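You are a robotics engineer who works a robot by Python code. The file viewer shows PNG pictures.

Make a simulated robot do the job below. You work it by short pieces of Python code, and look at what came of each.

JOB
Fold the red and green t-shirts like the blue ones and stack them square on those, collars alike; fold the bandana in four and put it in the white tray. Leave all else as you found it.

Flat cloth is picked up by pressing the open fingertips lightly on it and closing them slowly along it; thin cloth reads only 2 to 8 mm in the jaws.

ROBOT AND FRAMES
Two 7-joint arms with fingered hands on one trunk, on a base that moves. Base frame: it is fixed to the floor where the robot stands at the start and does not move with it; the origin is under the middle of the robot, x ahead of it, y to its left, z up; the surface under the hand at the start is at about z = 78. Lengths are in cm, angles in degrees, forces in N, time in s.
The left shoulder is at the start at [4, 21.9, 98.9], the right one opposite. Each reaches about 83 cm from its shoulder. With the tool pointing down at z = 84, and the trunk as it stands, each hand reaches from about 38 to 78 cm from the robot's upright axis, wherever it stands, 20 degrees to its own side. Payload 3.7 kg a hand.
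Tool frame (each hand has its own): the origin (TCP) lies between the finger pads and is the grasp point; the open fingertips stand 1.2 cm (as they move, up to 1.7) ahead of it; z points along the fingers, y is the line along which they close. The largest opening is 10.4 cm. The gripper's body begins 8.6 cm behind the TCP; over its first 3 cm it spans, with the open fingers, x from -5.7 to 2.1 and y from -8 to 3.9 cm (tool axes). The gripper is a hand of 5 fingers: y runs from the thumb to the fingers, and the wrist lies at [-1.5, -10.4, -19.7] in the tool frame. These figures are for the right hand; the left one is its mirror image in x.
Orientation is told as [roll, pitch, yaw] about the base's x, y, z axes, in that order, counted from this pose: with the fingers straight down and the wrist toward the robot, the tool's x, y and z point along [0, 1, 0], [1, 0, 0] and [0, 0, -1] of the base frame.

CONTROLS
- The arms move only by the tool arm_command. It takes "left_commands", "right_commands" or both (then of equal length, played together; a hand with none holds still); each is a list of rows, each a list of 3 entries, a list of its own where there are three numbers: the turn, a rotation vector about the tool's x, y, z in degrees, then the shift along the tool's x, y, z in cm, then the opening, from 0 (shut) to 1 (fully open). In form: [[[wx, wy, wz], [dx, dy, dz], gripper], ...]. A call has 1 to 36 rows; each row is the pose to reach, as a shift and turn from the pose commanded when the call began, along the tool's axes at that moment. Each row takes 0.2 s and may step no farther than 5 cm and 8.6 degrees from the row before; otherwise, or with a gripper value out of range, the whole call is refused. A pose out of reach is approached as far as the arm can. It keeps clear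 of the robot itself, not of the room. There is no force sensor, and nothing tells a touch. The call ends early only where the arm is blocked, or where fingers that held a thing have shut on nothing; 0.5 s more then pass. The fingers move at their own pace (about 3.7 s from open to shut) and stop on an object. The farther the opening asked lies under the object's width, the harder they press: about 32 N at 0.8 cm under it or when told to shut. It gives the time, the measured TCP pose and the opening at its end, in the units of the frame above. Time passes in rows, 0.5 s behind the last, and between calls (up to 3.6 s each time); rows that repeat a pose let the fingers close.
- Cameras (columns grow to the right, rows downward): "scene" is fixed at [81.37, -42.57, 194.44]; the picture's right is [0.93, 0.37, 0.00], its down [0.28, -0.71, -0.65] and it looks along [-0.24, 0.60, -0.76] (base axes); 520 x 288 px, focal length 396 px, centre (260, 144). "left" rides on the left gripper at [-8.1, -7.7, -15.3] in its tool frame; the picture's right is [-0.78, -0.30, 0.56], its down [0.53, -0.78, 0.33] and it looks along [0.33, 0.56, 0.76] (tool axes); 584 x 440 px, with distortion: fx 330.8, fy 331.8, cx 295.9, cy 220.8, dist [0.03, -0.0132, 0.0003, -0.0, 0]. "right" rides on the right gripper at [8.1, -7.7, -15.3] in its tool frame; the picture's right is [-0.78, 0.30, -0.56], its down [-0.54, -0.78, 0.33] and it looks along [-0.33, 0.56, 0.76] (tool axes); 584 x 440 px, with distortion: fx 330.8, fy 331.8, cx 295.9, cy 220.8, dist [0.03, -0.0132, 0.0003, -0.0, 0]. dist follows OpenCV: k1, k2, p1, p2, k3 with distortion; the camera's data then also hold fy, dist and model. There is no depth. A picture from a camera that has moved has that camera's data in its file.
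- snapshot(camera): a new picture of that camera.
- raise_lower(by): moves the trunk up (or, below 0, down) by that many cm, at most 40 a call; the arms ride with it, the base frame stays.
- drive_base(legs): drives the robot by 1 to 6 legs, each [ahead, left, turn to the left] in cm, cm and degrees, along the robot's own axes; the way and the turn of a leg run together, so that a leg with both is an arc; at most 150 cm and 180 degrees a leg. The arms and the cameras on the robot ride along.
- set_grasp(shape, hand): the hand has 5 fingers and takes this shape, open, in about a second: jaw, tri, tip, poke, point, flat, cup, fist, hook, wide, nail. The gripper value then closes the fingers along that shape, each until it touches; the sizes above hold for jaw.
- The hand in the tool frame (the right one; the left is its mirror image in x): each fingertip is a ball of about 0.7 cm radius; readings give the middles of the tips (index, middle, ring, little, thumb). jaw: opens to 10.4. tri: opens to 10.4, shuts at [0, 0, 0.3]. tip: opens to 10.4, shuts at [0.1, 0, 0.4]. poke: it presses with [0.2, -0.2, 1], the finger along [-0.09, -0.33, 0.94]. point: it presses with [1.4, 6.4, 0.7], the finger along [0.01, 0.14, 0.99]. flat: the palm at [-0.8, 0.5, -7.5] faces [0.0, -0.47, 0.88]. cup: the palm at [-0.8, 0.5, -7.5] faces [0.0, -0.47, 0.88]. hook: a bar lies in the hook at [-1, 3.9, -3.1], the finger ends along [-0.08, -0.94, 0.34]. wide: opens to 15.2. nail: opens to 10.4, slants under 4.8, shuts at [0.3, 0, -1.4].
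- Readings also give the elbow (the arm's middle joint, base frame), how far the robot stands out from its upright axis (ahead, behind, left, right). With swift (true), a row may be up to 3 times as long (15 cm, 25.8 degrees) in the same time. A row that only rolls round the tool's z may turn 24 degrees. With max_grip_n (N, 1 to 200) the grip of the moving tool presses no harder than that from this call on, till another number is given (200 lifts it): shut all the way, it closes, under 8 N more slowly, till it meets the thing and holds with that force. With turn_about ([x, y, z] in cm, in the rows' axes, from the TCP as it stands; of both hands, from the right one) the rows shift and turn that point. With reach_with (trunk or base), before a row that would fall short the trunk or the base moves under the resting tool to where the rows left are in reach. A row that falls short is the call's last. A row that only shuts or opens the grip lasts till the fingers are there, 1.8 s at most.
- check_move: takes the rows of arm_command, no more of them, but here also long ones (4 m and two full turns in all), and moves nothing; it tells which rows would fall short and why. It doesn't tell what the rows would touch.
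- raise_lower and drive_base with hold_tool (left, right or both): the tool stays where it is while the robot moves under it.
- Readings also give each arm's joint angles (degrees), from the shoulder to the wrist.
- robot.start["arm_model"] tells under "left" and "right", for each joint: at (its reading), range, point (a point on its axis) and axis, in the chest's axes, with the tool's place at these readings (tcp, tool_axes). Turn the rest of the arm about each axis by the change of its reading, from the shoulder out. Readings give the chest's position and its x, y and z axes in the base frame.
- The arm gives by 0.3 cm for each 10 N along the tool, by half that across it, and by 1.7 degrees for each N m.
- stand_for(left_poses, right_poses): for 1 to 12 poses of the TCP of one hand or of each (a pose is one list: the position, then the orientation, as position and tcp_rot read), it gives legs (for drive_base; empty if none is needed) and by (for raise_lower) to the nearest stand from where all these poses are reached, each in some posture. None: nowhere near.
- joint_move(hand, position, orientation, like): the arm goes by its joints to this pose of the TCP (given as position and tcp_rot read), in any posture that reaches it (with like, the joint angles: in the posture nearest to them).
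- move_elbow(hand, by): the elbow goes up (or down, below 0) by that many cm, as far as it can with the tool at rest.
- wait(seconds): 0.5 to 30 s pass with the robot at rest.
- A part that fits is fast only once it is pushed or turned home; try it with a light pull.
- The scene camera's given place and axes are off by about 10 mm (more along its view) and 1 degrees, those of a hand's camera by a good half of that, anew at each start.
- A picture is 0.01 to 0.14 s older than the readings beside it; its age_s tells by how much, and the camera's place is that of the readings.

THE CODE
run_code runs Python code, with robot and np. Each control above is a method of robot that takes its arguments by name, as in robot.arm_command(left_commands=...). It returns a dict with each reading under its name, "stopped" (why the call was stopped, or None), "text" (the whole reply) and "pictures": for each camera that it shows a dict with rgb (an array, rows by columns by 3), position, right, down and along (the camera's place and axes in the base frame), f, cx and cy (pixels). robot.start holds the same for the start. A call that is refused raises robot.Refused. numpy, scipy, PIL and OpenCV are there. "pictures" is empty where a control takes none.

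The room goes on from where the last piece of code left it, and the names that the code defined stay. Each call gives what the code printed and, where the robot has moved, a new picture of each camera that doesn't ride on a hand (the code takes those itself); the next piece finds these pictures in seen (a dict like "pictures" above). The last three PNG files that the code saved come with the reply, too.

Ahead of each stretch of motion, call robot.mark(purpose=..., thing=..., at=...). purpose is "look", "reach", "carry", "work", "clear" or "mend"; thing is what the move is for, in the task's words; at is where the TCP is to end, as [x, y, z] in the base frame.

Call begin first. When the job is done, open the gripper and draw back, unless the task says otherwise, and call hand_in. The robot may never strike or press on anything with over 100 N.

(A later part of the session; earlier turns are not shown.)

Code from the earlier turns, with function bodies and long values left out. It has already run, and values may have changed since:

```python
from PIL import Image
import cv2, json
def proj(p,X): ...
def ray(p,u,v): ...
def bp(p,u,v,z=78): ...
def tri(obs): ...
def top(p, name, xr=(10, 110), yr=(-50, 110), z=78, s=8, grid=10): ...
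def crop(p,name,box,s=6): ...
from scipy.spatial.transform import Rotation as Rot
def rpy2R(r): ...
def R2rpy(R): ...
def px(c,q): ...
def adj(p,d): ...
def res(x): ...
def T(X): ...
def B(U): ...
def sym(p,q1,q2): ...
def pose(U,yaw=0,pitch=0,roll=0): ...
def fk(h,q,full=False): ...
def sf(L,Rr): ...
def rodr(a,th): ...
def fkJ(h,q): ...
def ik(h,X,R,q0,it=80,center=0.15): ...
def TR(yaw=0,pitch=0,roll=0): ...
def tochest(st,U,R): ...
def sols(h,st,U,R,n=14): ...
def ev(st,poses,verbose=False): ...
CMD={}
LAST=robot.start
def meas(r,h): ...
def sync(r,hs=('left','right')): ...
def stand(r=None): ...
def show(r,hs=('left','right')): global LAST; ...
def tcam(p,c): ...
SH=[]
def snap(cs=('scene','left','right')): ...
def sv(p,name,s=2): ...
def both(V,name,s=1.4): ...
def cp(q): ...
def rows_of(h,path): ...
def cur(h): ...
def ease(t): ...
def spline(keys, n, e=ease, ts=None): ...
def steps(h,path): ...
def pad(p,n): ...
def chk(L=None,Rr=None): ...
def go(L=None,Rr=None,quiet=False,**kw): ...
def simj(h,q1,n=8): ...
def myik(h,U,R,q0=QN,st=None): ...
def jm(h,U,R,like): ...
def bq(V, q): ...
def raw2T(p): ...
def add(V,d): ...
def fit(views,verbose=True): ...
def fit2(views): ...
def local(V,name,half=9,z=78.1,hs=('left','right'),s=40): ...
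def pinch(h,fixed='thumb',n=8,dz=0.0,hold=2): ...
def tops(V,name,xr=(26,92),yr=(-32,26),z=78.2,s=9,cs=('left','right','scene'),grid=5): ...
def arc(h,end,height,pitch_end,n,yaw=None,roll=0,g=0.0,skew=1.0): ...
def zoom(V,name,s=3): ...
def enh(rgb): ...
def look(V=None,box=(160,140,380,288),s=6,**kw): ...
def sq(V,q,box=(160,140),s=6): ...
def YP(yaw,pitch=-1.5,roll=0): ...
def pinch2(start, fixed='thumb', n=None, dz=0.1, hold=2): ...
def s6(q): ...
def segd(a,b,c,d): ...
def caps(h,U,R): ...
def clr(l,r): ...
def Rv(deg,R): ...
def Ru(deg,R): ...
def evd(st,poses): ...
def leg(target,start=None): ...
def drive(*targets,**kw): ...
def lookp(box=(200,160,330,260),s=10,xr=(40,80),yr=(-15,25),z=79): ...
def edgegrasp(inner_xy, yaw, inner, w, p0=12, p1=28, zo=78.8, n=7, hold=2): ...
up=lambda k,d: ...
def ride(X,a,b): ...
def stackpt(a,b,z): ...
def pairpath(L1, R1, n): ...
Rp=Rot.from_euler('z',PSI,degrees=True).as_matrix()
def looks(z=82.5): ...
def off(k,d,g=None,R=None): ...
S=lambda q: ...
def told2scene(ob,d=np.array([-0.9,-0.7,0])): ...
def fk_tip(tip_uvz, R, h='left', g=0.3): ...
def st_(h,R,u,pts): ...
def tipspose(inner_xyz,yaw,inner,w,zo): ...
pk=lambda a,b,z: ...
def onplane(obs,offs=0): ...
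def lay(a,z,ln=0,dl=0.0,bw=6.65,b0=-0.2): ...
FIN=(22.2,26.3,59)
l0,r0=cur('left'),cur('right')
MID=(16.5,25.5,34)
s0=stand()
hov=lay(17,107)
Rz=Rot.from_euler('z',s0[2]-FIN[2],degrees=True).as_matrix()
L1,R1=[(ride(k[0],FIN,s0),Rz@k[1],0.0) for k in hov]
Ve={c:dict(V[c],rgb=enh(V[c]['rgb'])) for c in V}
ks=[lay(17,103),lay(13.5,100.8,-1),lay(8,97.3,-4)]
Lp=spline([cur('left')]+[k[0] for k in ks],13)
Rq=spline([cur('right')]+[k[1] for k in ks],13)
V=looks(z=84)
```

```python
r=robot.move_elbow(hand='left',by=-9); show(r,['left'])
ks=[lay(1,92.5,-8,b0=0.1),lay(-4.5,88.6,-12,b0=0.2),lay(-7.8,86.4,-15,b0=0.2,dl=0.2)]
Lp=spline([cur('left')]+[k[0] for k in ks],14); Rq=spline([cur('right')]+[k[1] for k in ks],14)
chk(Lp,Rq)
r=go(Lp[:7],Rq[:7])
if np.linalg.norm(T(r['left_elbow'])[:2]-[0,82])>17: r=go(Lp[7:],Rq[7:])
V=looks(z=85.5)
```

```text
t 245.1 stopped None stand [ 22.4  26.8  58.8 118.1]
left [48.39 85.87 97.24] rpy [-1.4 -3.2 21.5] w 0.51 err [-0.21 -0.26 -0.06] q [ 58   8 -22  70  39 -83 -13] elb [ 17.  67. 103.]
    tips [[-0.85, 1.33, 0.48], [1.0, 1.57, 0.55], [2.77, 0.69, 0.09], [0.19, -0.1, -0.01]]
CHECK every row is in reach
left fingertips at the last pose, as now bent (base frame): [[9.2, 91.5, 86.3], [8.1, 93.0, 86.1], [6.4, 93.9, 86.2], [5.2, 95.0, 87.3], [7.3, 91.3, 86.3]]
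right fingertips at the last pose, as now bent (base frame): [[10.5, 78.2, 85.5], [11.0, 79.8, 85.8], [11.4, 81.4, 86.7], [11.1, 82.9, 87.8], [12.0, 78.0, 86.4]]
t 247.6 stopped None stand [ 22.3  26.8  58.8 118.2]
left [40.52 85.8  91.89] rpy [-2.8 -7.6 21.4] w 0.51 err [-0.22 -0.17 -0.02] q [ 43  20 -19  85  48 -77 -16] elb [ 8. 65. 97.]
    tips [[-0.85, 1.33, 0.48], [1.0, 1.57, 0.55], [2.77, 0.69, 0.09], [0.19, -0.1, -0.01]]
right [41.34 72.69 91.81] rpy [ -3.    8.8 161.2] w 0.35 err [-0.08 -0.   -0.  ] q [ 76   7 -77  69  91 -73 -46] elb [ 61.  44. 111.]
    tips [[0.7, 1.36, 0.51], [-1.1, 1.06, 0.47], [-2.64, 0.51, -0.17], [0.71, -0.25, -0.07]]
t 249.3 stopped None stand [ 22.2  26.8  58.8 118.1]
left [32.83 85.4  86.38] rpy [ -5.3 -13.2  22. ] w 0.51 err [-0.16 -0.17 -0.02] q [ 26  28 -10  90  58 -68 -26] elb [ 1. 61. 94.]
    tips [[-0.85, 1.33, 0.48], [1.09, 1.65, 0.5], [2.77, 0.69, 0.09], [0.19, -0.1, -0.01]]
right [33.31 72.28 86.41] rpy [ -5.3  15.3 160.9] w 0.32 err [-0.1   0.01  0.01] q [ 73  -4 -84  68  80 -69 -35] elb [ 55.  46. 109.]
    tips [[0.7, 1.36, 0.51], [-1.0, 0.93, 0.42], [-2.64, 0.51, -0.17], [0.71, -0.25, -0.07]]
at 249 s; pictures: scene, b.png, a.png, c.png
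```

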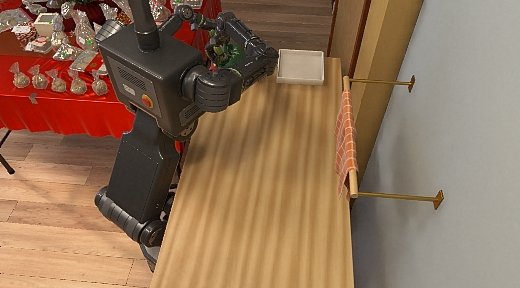

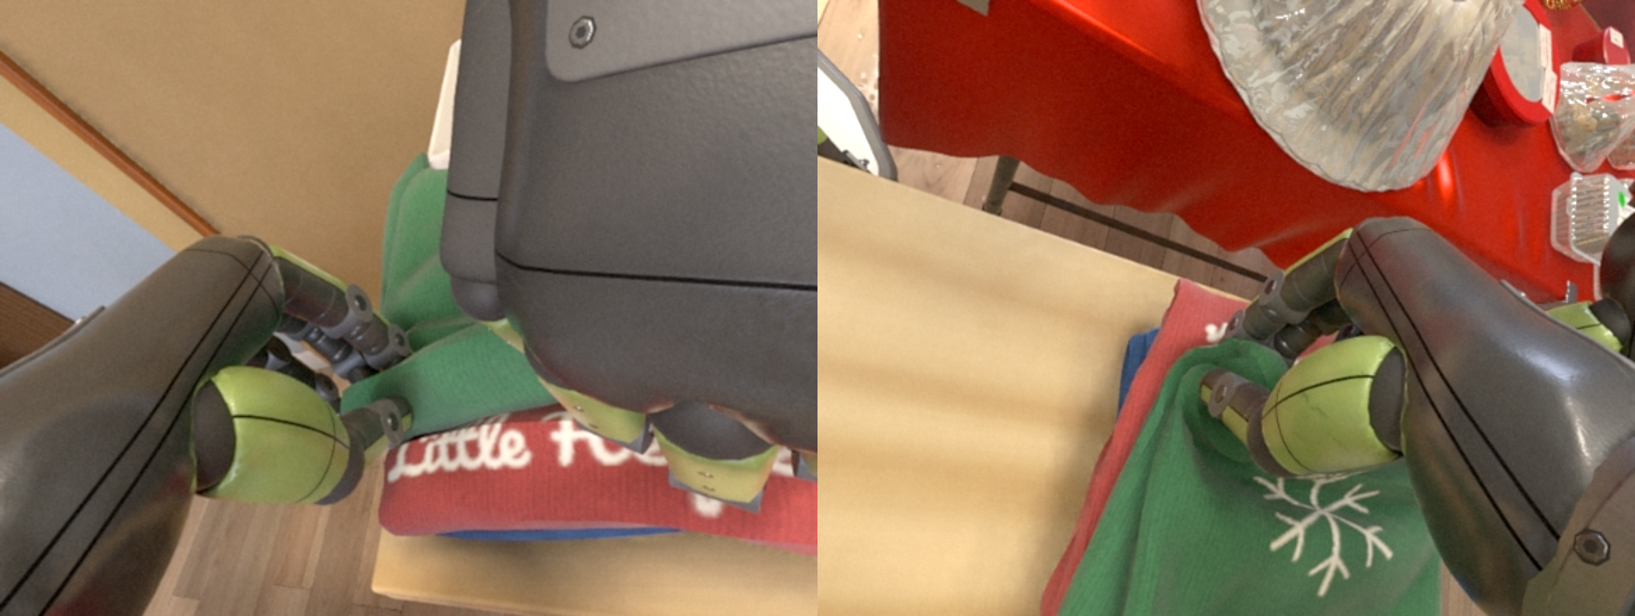

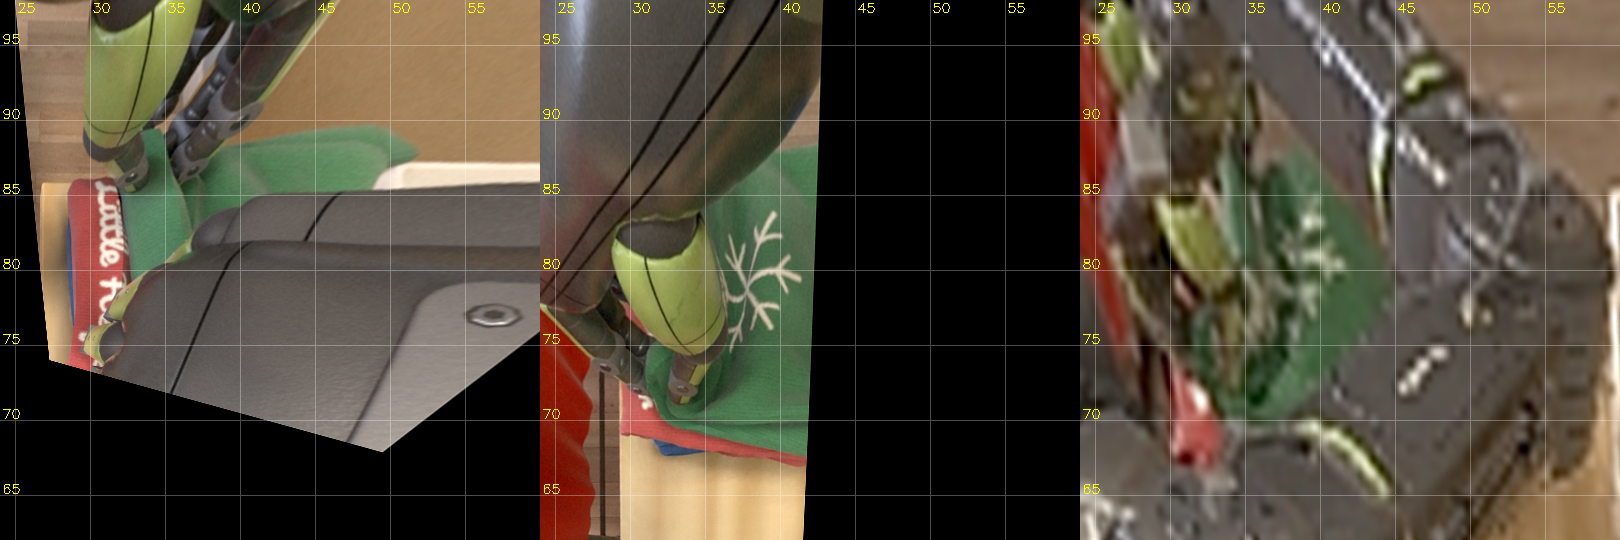

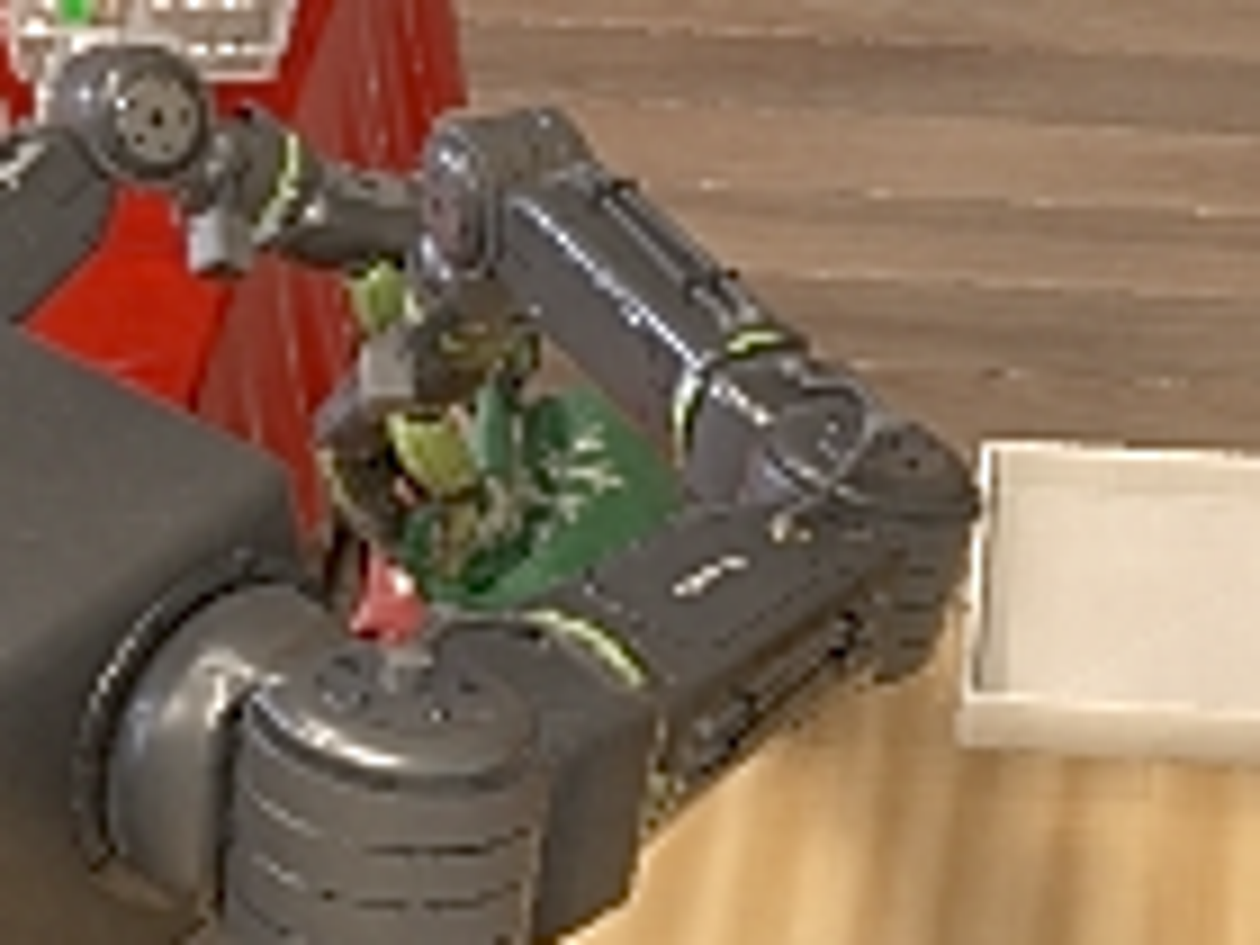

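```python
l0,r0=cur('left'),cur('right'); ea=Rp@np.array([1.,0,0])
def rel(k,a,z,g,R=None): return (k[0]+ea*a+[0,0,z],k[1] if R is None else R,g)
lin=lambda t:t
Lp=spline([l0,rel(l0,-1.5,0.15,0.26)],6,e=lin)+spline([rel(l0,-1.5,0.15,0.26),rel(l0,-4.3,0.35,0.26)],5,e=lin)
Rq=spline([r0,rel(r0,-1.5,0.15,0.26)],6,e=lin)+spline([rel(r0,-1.5,0.15,0.26),rel(r0,-4.3,0.35,0.26)],5,e=lin)
la=lay(3,96,-3)
Lp+=spline([Lp[-1],rel(l0,-4.6,3.5,0.26),rel(l0,0,7,0.28),(la[0][0],la[0][1],0.3)],9); Rq+=spline([Rq[-1],rel(r0,-4.6,3.5,0.26),rel(r0,0,7,0.28),(la[1][0],la[1][1],0.3)],9)
print(min(clr(a,b) for a,b in zip(Lp,Rq))); chk(Lp,Rq)
robot.mark(purpose='clear',thing='green t-shirt',at=list(B(la[0][0])))
r=go(Lp,Rq)
V=looks(z=85.5)
```

```text
2.7211073360900775
CHECK every row is in reach
left fingertips at the last pose, as now bent (base frame): [[19.2, 94.6, 95.6], [18.2, 96.3, 95.5], [16.4, 97.0, 95.9], [15.5, 98.3, 97.1], [17.4, 94.5, 96.0]]
right fingertips at the last pose, as now bent (base frame): [[20.9, 81.4, 95.4], [21.4, 83.1, 95.6], [21.9, 84.8, 96.2], [21.9, 86.4, 97.3], [22.5, 81.4, 96.0]]
t 254.0 stopped None stand [ 22.4  26.8  58.8 118. ]
left [43.37 85.64 95.94] rpy [-1.2 -2.6 21.5] w 3.1 err [-0.23 -0.18 -0.06] q [ 53  18 -26  80  46 -83 -10] elb [ 11.  68. 101.]
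    tips [[-0.63, 2.22, 0.4], [1.15, 2.24, 0.33], [2.77, 2.32, -0.05], [-0.01, -2.37, 0.26]]
right [44.43 72.51 96.03] rpy [ -0.9   3.  161.2] w 2.91 err [ 0.01 -0.04  0.03] q [ 80  11 -75  68 101 -75 -51] elb [ 63.  43. 113.]
    tips [[0.67, 2.25, 0.45], [-1.12, 2.26, 0.38], [-2.73, 2.37, -0.03], [0.0, -2.31, 0.27]]
at 254 s; pictures: scene, b.png, a.png, c.png
```

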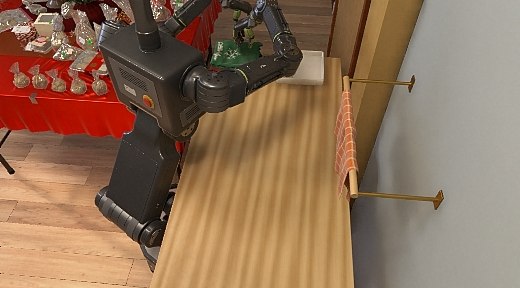

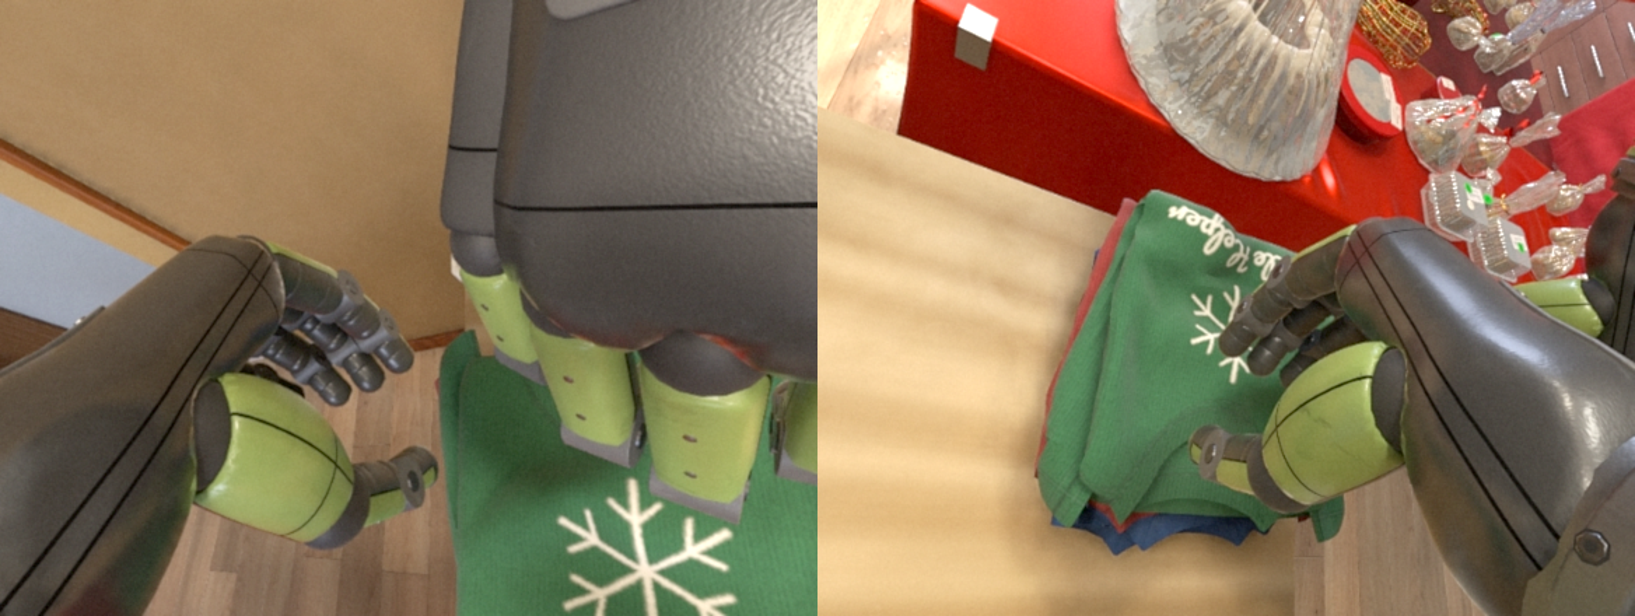

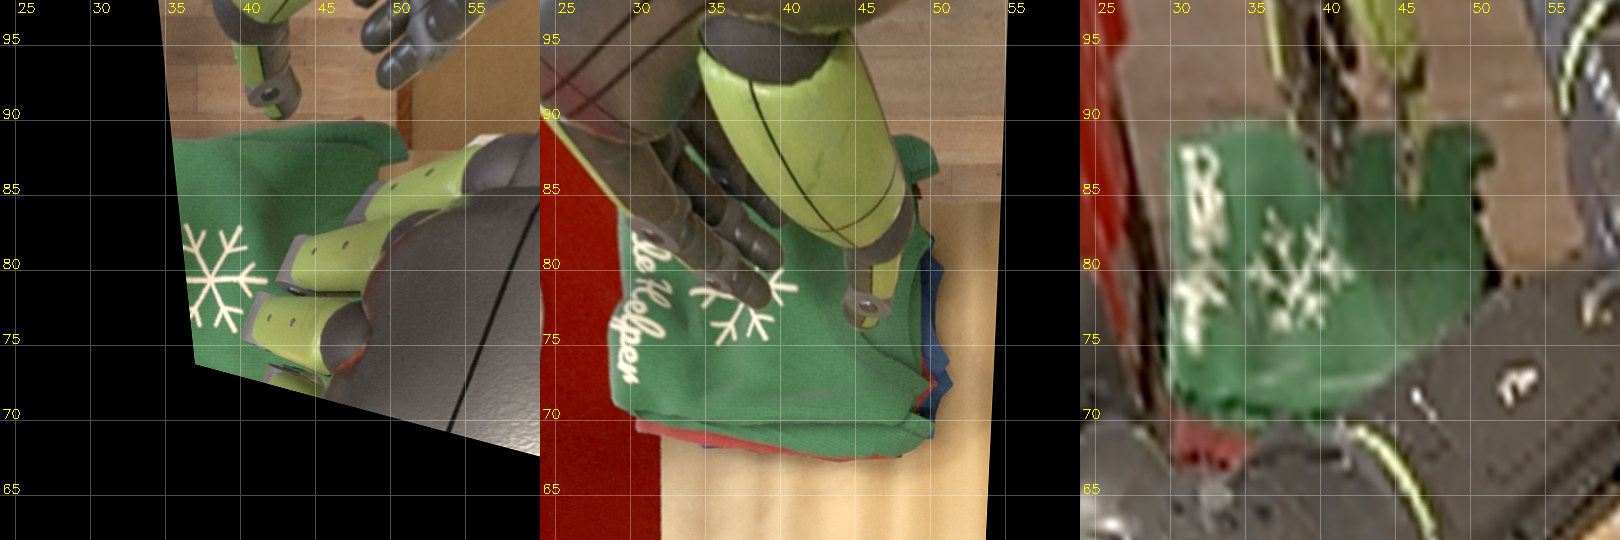

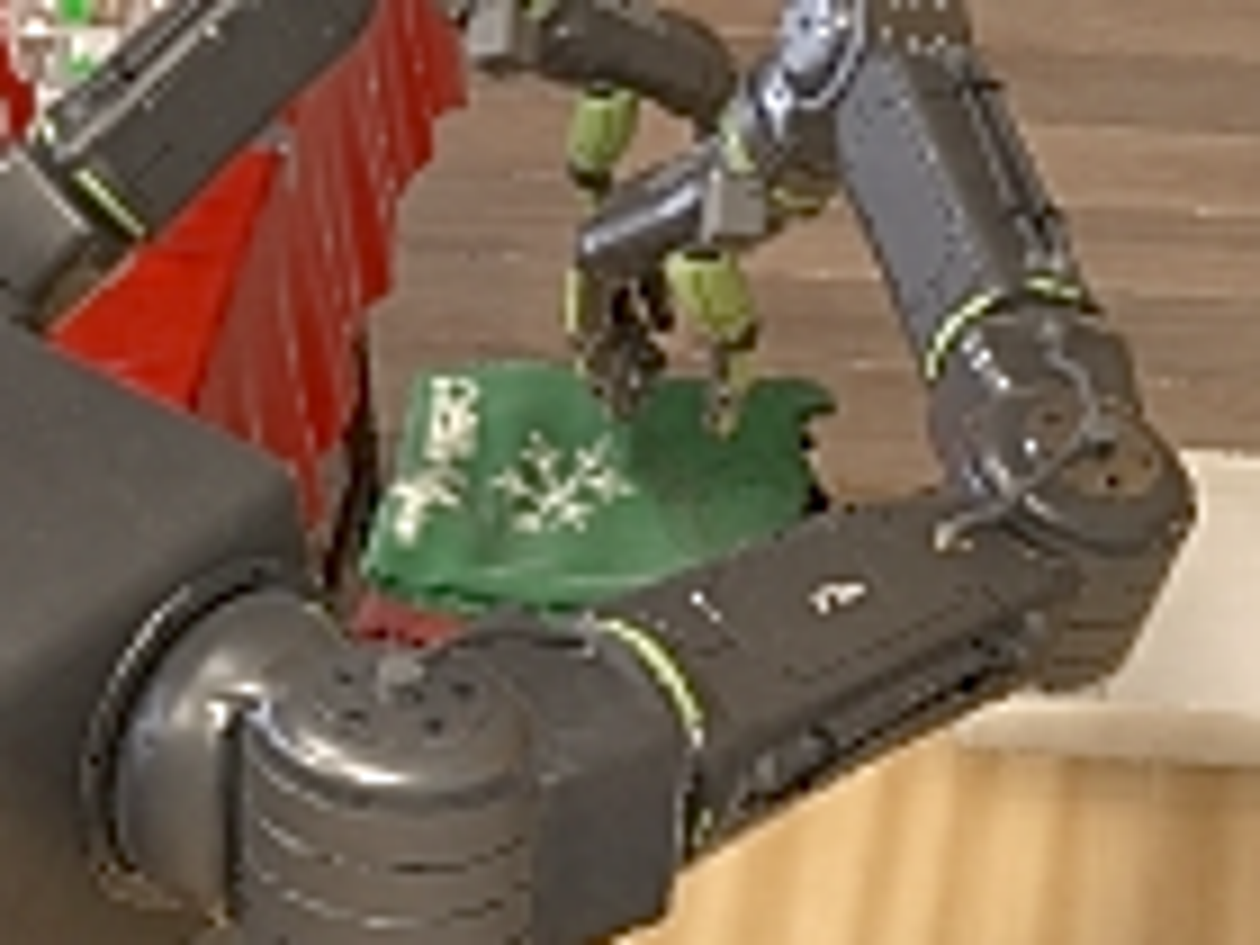

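```python
print(len(SH))
def has(p):
    a=p['rgb'].astype(int); m=(a[...,0]>170)&(a[...,1]>70)&(a[...,1]<140)&(a[...,2]<70)&(a[...,0]-a[...,1]>75); return int(m.sum())
c=[(has(S[h]),i,h) for i,S in enumerate(SH) for h in ('left','right') if h in S]
c.sort(reverse=True); print([(n,i,h,np.round(SH[i][h]['position']).tolist()) for n,i,h in c[:12]])
sel=c[:9]
ims=[enh(SH[i][h]['rgb']).copy() for n,i,h in sel]
for im,(n,i,h) in zip(ims,sel): cv2.putText(im,f'{i} {h}',(10,420),0,1,(255,255,0),2)
Image.fromarray(np.vstack([np.hstack(ims[k:k+3]) for k in (0,3,6)])).save('a.png')
crop(dict(V['scene'],rgb=enh(V['scene']['rgb'])),'c.png',(310,60,400,210),8)
```

```text
58
[(8330, 52, 'left', [57.0, 27.0, 121.0]), (7356, 0, 'right', [39.0, 10.0, 144.0]), (3578, 1, 'right', [39.0, 10.0, 144.0]), (2351, 53, 'right', [42.0, 46.0, 124.0]), (1546, 17, 'right', [41.0, -28.0, 97.0]), (1146, 0, 'left', [39.0, 28.0, 138.0]), (844, 30, 'right', [38.0, 54.0, 111.0]), (580, 25, 'right', [48.0, 35.0, 121.0]), (509, 26, 'right', [64.0, 46.0, 121.0]), (416, 10, 'right', [37.0, -18.0, 96.0]), (392, 54, 'right', [63.0, 64.0, 122.0]), (220, 48, 'left', [57.0, 40.0, 96.0])]
at 254 s; pictures: a.png, c.png
```

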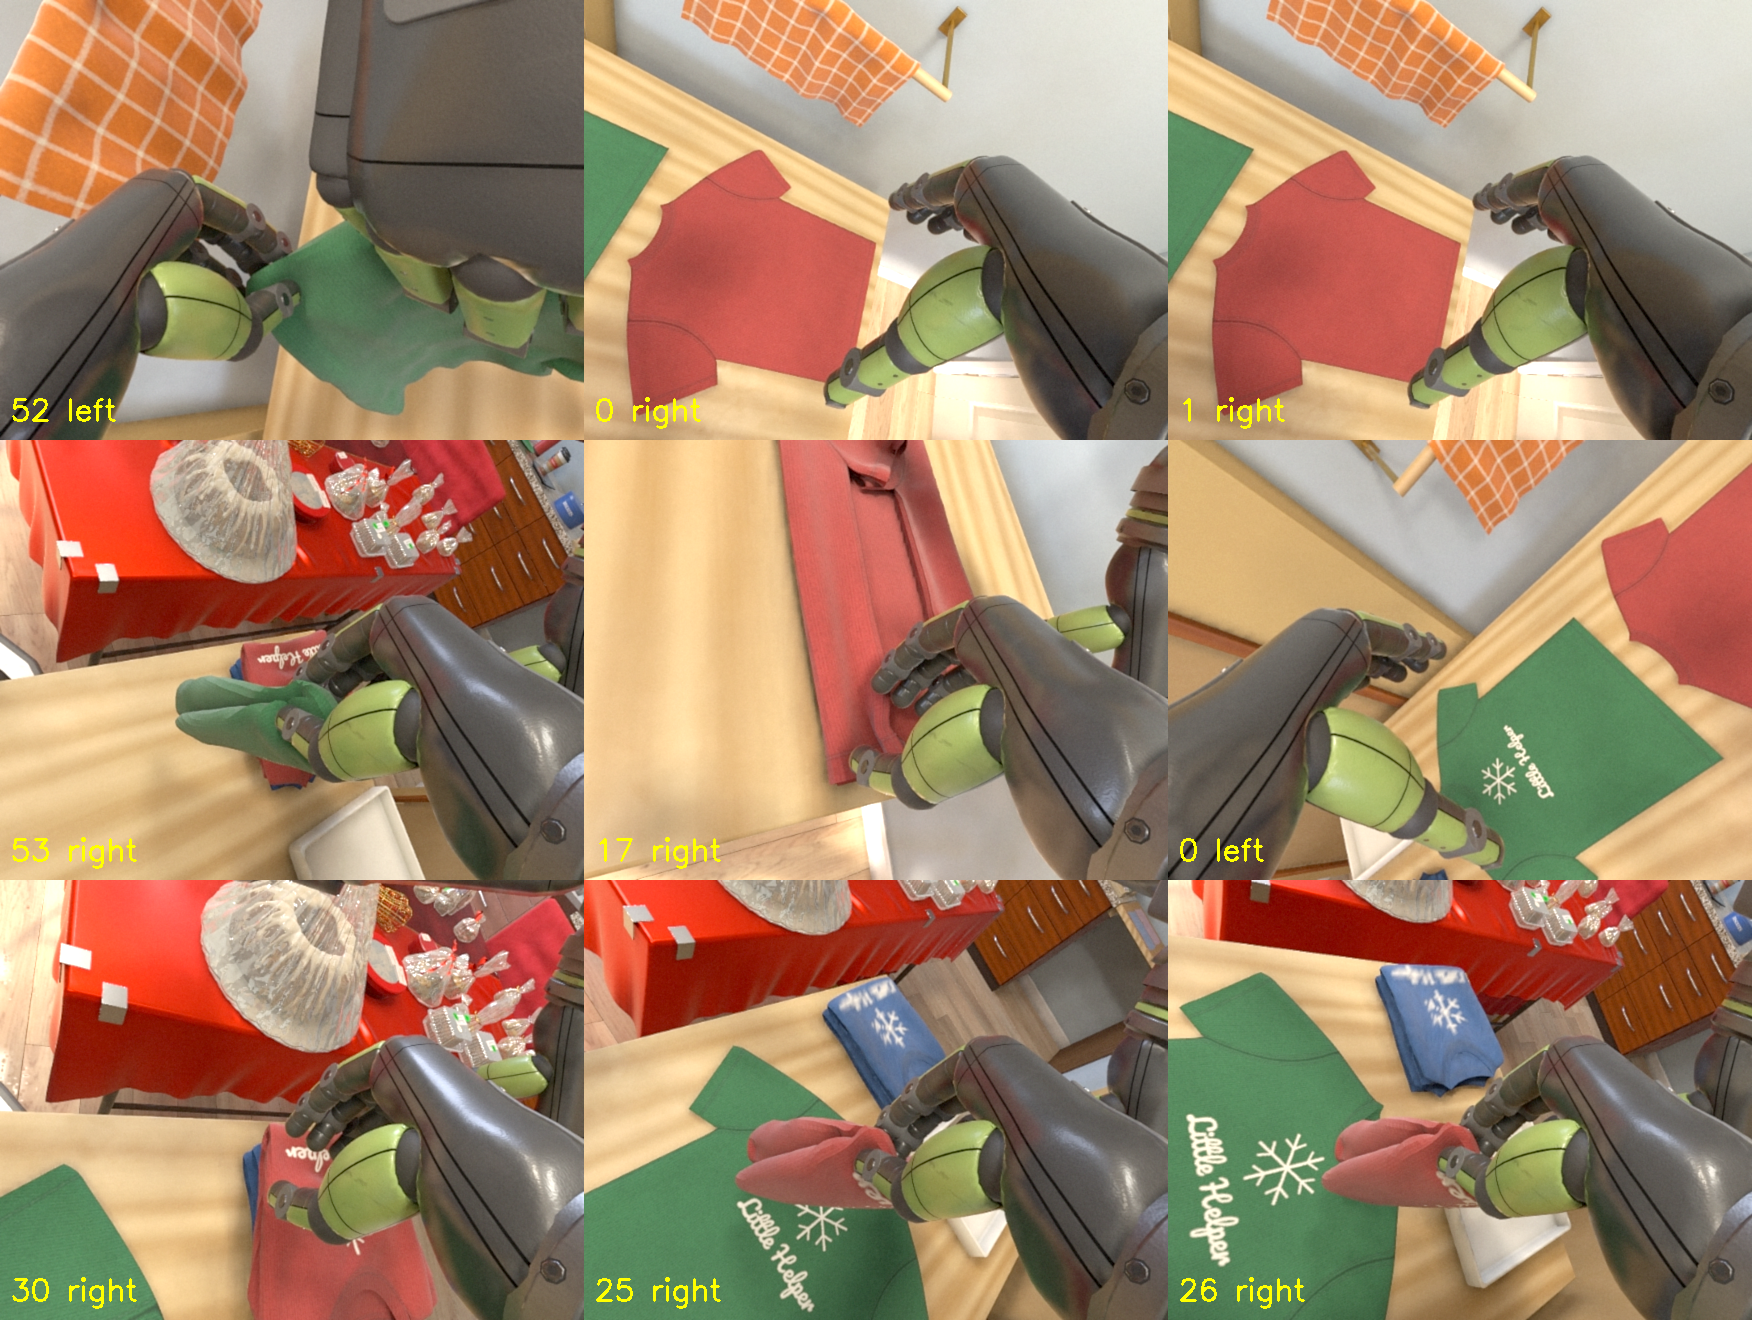

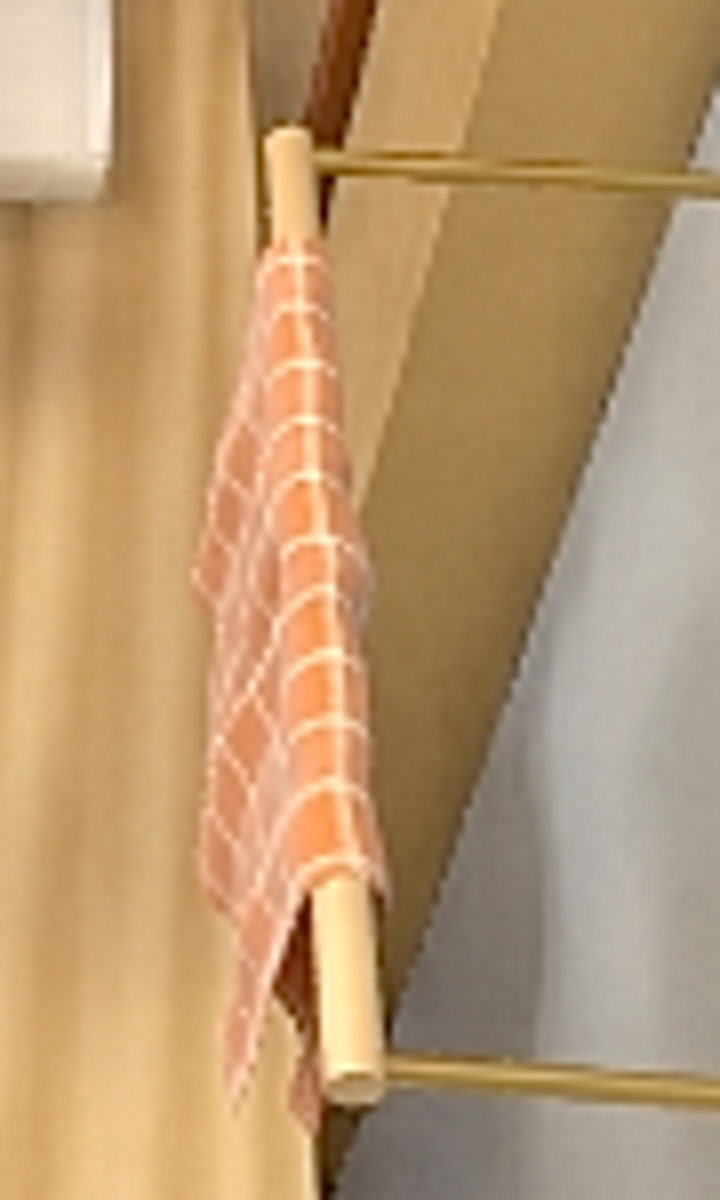

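```python
def side(p,u=81,yr=(-15,32),zr=(98,124),s=18):
    ys=np.arange(yr[1],yr[0],-1/s); zs=np.arange(zr[1],zr[0],-1/s); Y,Z=np.meshgrid(ys,zs)
    uv=proj(p,np.stack([np.full_like(Y,u),Y,Z],-1)).astype(np.float32); im=cv2.remap(enh(p['rgb']),uv[...,0],uv[...,1],cv2.INTER_CUBIC)
    for y in range(int(np.ceil(yr[0]/5))*5,int(yr[1]),5):
        c=int((yr[1]-y)*s); cv2.line(im,(c,0),(c,12),(0,0,255),1); cv2.putText(im,str(y),(c+2,24),0,0.5,(0,0,255),1)
    for z in range(int(np.ceil(zr[0]/2))*2,int(zr[1]),2):
        c=int((zr[1]-z)*s); cv2.line(im,(0,c),(14,c),(0,0,255),1); cv2.putText(im,str(z),(16,c+4),0,0.5,(0,0,255),1)
    return im
Image.fromarray(np.vstack([np.hstack([side(SH[0]['right']),side(SH[0]['left'])]),np.hstack([side(SH[52]['left']),side(SH[48]['left'])])])).save('a.png')
print(robot.start['arm_model']['right'])
def railp(p,z=119.3,u=82.0): return [('left',np.array([u,20.5,z]),YP(-8,p)),('right',np.array([u,-2.5,z]),YP(8,p))]
for st in [(16,9,0,118),(20,9,0,118),(24,9,0,118),(16,9,0,123),(20,9,0,123),(24,9,0,123),(20,12,0,121)]:
    print(st,[ev(st,railp(p)) for p in (0,-15,-30,-45)])
```

```text
{'at': [161.74, -8.61, -106.04, 32.75, -53.94, 107.75, -138.02], 'range': [[-66.0, 170.0], [-23.0, 147.0], [-147.0, 147.0], [2.0, 144.0], [-164.0, 164.0], [-115.0, 115.0], [-172.0, 172.0]], 'point': [[4.05, -15.26, 0.03], [4.05, -22.11, 0.01], [7.0, -20.71, 8.95], [14.33, -15.52, 29.36], [17.84, -10.98, 37.02], [25.38, 1.74, 50.36], [28.71, 1.73, 45.99]], 'axis': [[0.0, -1.0, -0.002], [0.9495, 0.0006, -0.3138], [0.3103, 0.1479, 0.9391], [-0.9255, 0.2726, 0.2629], [0.3784, 0.6387, 0.67], [-0.5328, 0.7422, -0.4066], [0.6055, -0.0013, -0.7959]], 'slides': [False, False, False, False, False, False, False], 'tcp': [35.91, 3.2, 30.68], 'tool_axes': [[-0.0007, 1.0, -0.0022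], [1.0, 0.0007, 0.0046], [0.0046, -0.0022, -1.0]]}
(16, 9, 0, 118) [[30, 30], [39, 38], [45, 44], [43, 43]]
(20, 9, 0, 118) [[28, 28], [36, 36], [41, 40], [33, 34]]
(24, 9, 0, 118) [[27, 27], [33, 33], [33, 34], [24, 25]]
(16, 9, 0, 123) [[33, 33], [41, 41], [46, 46], [41, 42]]
(20, 9, 0, 123) [[31, 31], [38, 38], [39, 40], [32, 32]]
(24, 9, 0, 123) [[30, 30], [35, 35], [30, 30], [23, 23]]
(20, 12, 0, 121) [[30, 30], [36, 38], [40, 40], [34, 32]]
at 254 s; pictures: a.png
```

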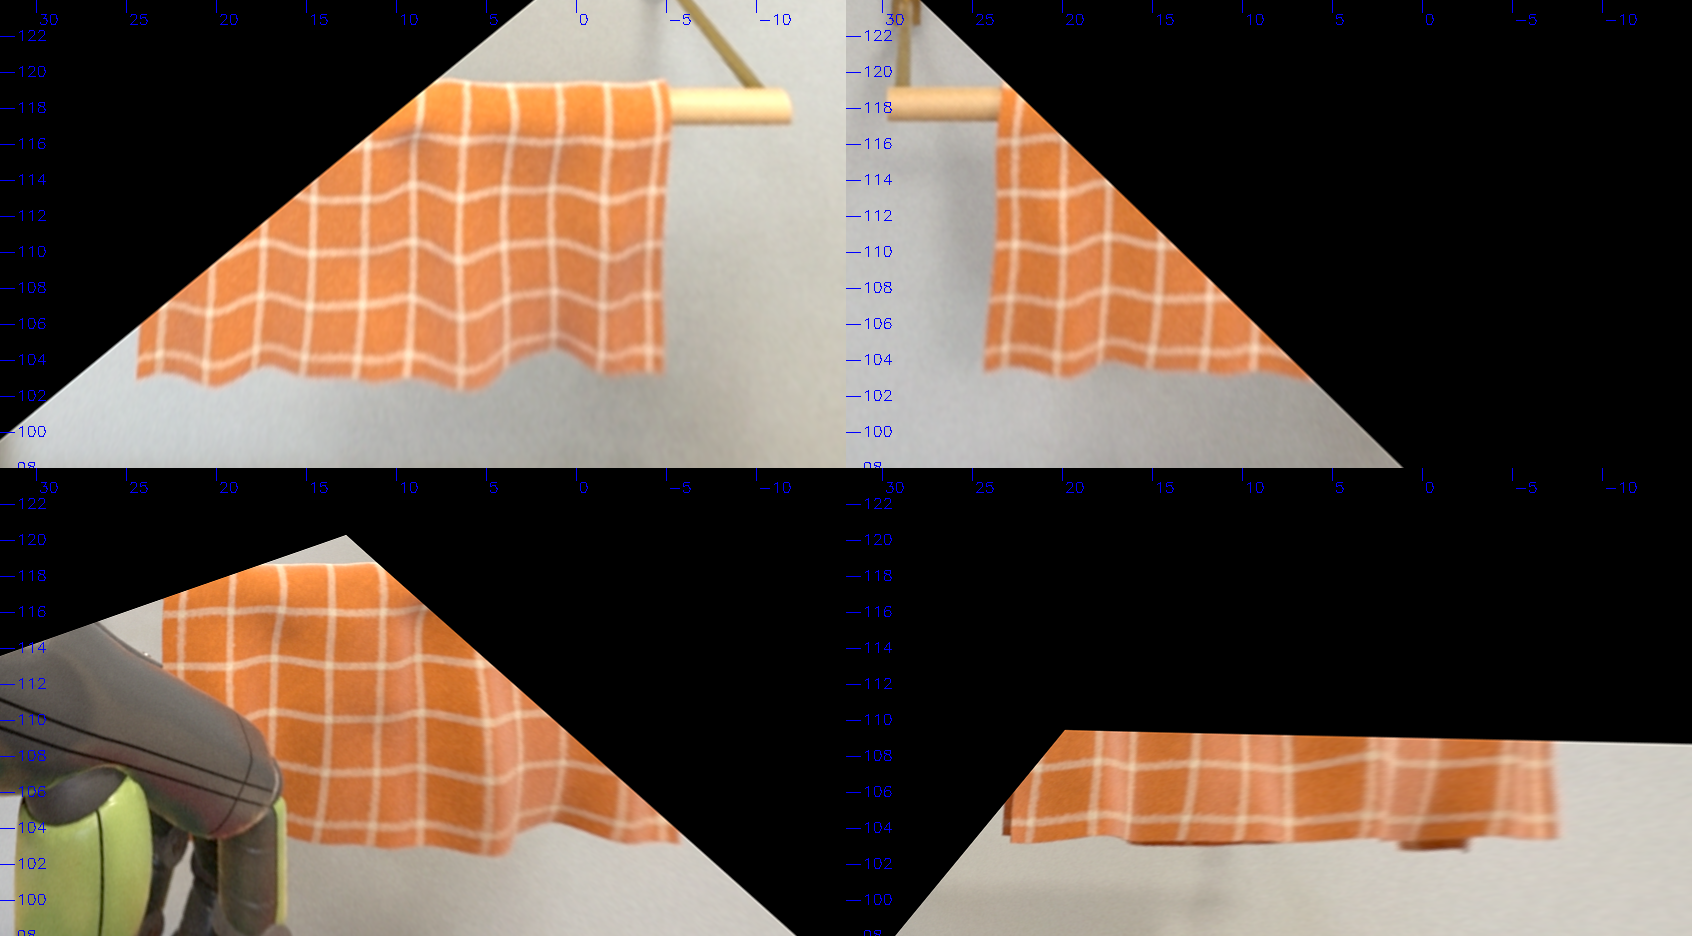

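```python
def trayk(u,z,ll,lr,yl=18,yr=152,vc=80.7,bw=6.2):
    return (np.array([u,vc+bw,z]),Ru(ll,YP(yl,0))),(np.array([u,vc-bw,z]),Ru(lr,YP(yr,0)))
for st in [(22,27,55,118),(22,27,45,118),(24,28,45,118),(25,29,40,118),(25,29,48,116),(25,29,48,112)]:
    for ll,lr,yl,yr in [(-15,-30,18,152),(-20,-40,18,145),(-20,-45,10,135),(-25,-35,0,135)]:
        ks=[trayk(77,96,ll,lr,yl,yr),trayk(64,82,ll,lr,yl,yr)]
        print(st,(ll,lr,yl,yr),ev(st,[(h,*k[i]) for k in ks for i,h in enumerate(('left','right'))]),round(clr(*ks[0]),1))
for st in [(14,9,0,118),(15,11,0,118),(16,12,-5,118),(15,12,-8,118)]:
    P=railp(-5)+[('left',np.array([69,20.5,94]),YP(-6,0)),('right',np.array([69,-2.5,94]),YP(6,0)),('left',np.array([55,20.5,80]),YP(-6,-10)),('right',np.array([55,-2.5,80]),YP(6,-10)),('left',np.array([67.5,9,79]),YP(-72,-2)),('right',np.array([55,9,79]),YP(62,-2)),('left',np.array([67.5,9,97]),YP(-72,0)),('right',np.array([55,9,97]),YP(62,0))]
    print(st,ev(st,P))
```

```text
(22, 27, 55, 118) (-15, -30, 18, 152) [-13, -2, -3, 26] 1.0
(22, 27, 55, 118) (-20, -40, 18, 145) [-10, 30, -3, 29] 0.2
(22, 27, 55, 118) (-20, -45, 10, 135) [-13, 37, -4, 31] 1.0
(22, 27, 55, 118) (-25, -35, 0, 135) [-12, 35, -5, 32] 4.1
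(22, 27, 45, 118) (-15, -30, 18, 152) [-7, -6, 32, -2] 1.0
(22, 27, 45, 118) (-20, -40, 18, 145) [-6, -3, 35, 8] 0.2
(22, 27, 45, 118) (-20, -45, 10, 135) [-7, 10, 28, 14] 1.0
(22, 27, 45, 118) (-25, -35, 0, 135) [-7, -2, 12, 14] 4.1
(24, 28, 45, 118) (-15, -30, 18, 152) [-4, -4, 40, 5] 1.0
(24, 28, 45, 118) (-20, -40, 18, 145) [-3, -2, 41, 13] 0.2
(24, 28, 45, 118) (-20, -45, 10, 135) [-4, 20, 38, 16] 1.0
(24, 28, 45, 118) (-25, -35, 0, 135) [-4, 14, 34, 17] 4.1
(25, 29, 40, 118) (-15, -30, 18, 152) [21, -5, 51, -7] 1.0
(25, 29, 40, 118) (-20, -40, 18, 145) [30, -2, 52, 6] 0.2
(25, 29, 40, 118) (-20, -45, 10, 135) [22, 13, 49, 10] 1.0
(25, 29, 40, 118) (-25, -35, 0, 135) [14, -1, 44, 11] 4.1
(25, 29, 48, 116) (-15, -30, 18, 152) [-4, -2, 40, 20] 1.0
(25, 29, 48, 116) (-20, -40, 18, 145) [-3, 24, 41, 22] 0.2
(25, 29, 48, 116) (-20, -45, 10, 135) [-4, 30, 38, 24] 1.0
(25, 29, 48, 116) (-25, -35, 0, 135) [-4, 28, 35, 26] 4.1
(25, 29, 48, 112) (-15, -30, 18, 152) [-4, -2, 42, 22] 1.0
(25, 29, 48, 112) (-20, -40, 18, 145) [-2, 23, 43, 23] 0.2
(25, 29, 48, 112) (-20, -45, 10, 135) [-3, 29, 41, 25] 1.0
(25, 29, 48, 112) (-25, -35, 0, 135) [-3, 27, 38, 27] 4.1
(14, 9, 0, 118) [34, 34, 37, 37, 19, 19, 39, 38, 44, 27]
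(15, 11, 0, 118) [34, 33, 35, 37, 19, 17, 38, 35, 43, 23]
(16, 12, -5, 118) [31, 35, 33, 38, 15, 18, 45, 36, 46, 25]
(15, 12, -8, 118) [31, 29, 33, 39, 14, 21, 48, 41, 46, 30]
at 254 s; pictures: none, as the robot has not moved
```

```python
s0=stand(); RS=(14.5,11,-2)
def relpose(st,x,y,z,yaw,p=0): return (ride([x,y,z],(0,0,0),st),YP(st[2]+yaw,p))
for (xl,yl,xr,yr,z) in [(54,10,54,-13,104),(56,10,55,-13,112),(56,11,56,-12,125)]:
    a=relpose(s0,xl,yl,z,-6); b=relpose(s0,xr,yr,z,6)
    print(np.round(a[0]),np.round(b[0]),evd(s0,[('left',*a),('right',*b)]),round(clr(a,b),1))
a=relpose(s0,55,10.5,106,-8); b=relpose(s0,54,-13,106,8)
Lp=spline([cur('left'),(*a,0.36)],16); Rq=spline([cur('right'),(*b,0.36)],16)
print(np.round([clr(x,y) for x,y in zip(Lp,Rq)],1),steps('right',Rq)); chk(Lp,Rq)
```

```text
[ 42.  78. 104.] [ 61.  66. 104.] [(32, (5, 73, 118)), (33, (72, 31, 117))] 1.9
[ 43.  80. 112.] [ 62.  67. 112.] [(30, (7, 72, 123)), (30, (71, 32, 122))] 2.0
[ 42.  80. 125.] [ 62.  68. 125.] [(22, (8, 70, 130)), (22, (68, 34, 130))] 1.9
[3.5 3.9 4.5 5.3 6.1 7.  8.  8.8 7.9 6.9 6.  5.1 4.3 3.8 3.4 3.1] (np.float64(1.7121329469227065), np.float64(7.812771492157895))
CHECK every row is in reach
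left fingertips at the last pose, as now bent (base frame): [[19.2, 89.4, 105.6], [17.6, 90.1, 105.6], [16.1, 90.8, 106.0], [14.8, 91.6, 107.2], [16.8, 85.4, 105.7]]
right fingertips at the last pose, as now bent (base frame): [[40.1, 83.0, 105.6], [41.8, 82.9, 105.6], [43.4, 82.7, 106.0], [44.9, 82.7, 107.2], [40.2, 78.5, 105.7]]
at 254 s; pictures: scene
```

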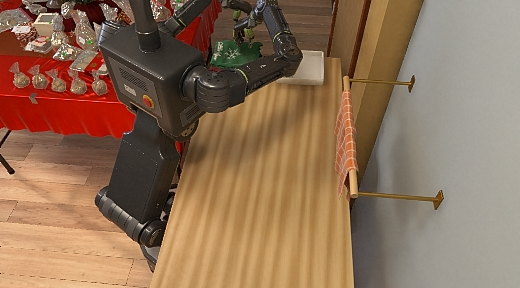

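```python
a=relpose(s0,55,12,98,-18); b=relpose(s0,52,-12,99,25)
Lp=spline([cur('left'),(*a,0.36)],13); Rq=spline([cur('right'),(*b,0.36)],13)
print(np.round([clr(x,y) for x,y in zip(Lp,Rq)],1),steps('right',Rq)); chk(Lp,Rq)
robot.mark(purpose='clear',thing='green t-shirt',at=list(B(b[0])))
r=go(Lp,Rq)
V=looks(z=85.5); VS=V
```

```text
[ 3.6  4.2  5.   6.   7.2  8.6  9.9 11.1 10.5 10.   9.6  9.3  9.1] (np.float64(1.7489657640894305), np.float64(7.909982689092904))
CHECK every row is in reach
left fingertips at the last pose, as now bent (base frame): [[18.0, 89.5, 97.6], [16.6, 90.4, 97.6], [15.2, 91.5, 98.0], [14.1, 92.4, 99.2], [15.0, 86.0, 97.7]]
right fingertips at the last pose, as now bent (base frame): [[38.0, 81.2, 98.6], [39.6, 81.5, 98.6], [41.2, 81.8, 99.0], [42.7, 82.3, 100.2], [39.4, 76.8, 98.7]]
t 257.8 stopped None stand [ 22.4  26.7  58.8 118. ]
left [40.3  79.86 97.97] rpy [-0.   0.1 40.6] w 3.78 err [-0.3  -0.17 -0.03] q [ 48  19 -28 102  32 -98  18] elb [10. 66. 99.]
    tips [[-0.69, 2.55, 0.42], [1.15, 2.52, 0.47], [2.76, 2.59, 0.01], [0.02, -2.66, 0.29]]
right [59.52 65.07 99.01] rpy [ 0.2  0.1 84. ] w 3.49 err [-0.06  0.02  0.01] q [ 83  44 -79 107  64 -68  40] elb [ 73.  28. 116.]
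    tips [[0.57, 2.51, 0.43], [-1.07, 2.51, 0.36], [-2.87, 2.63, 0.05], [0.01, -2.58, 0.26]]
at 258 s; pictures: scene, b.png, a.png, c.png
```

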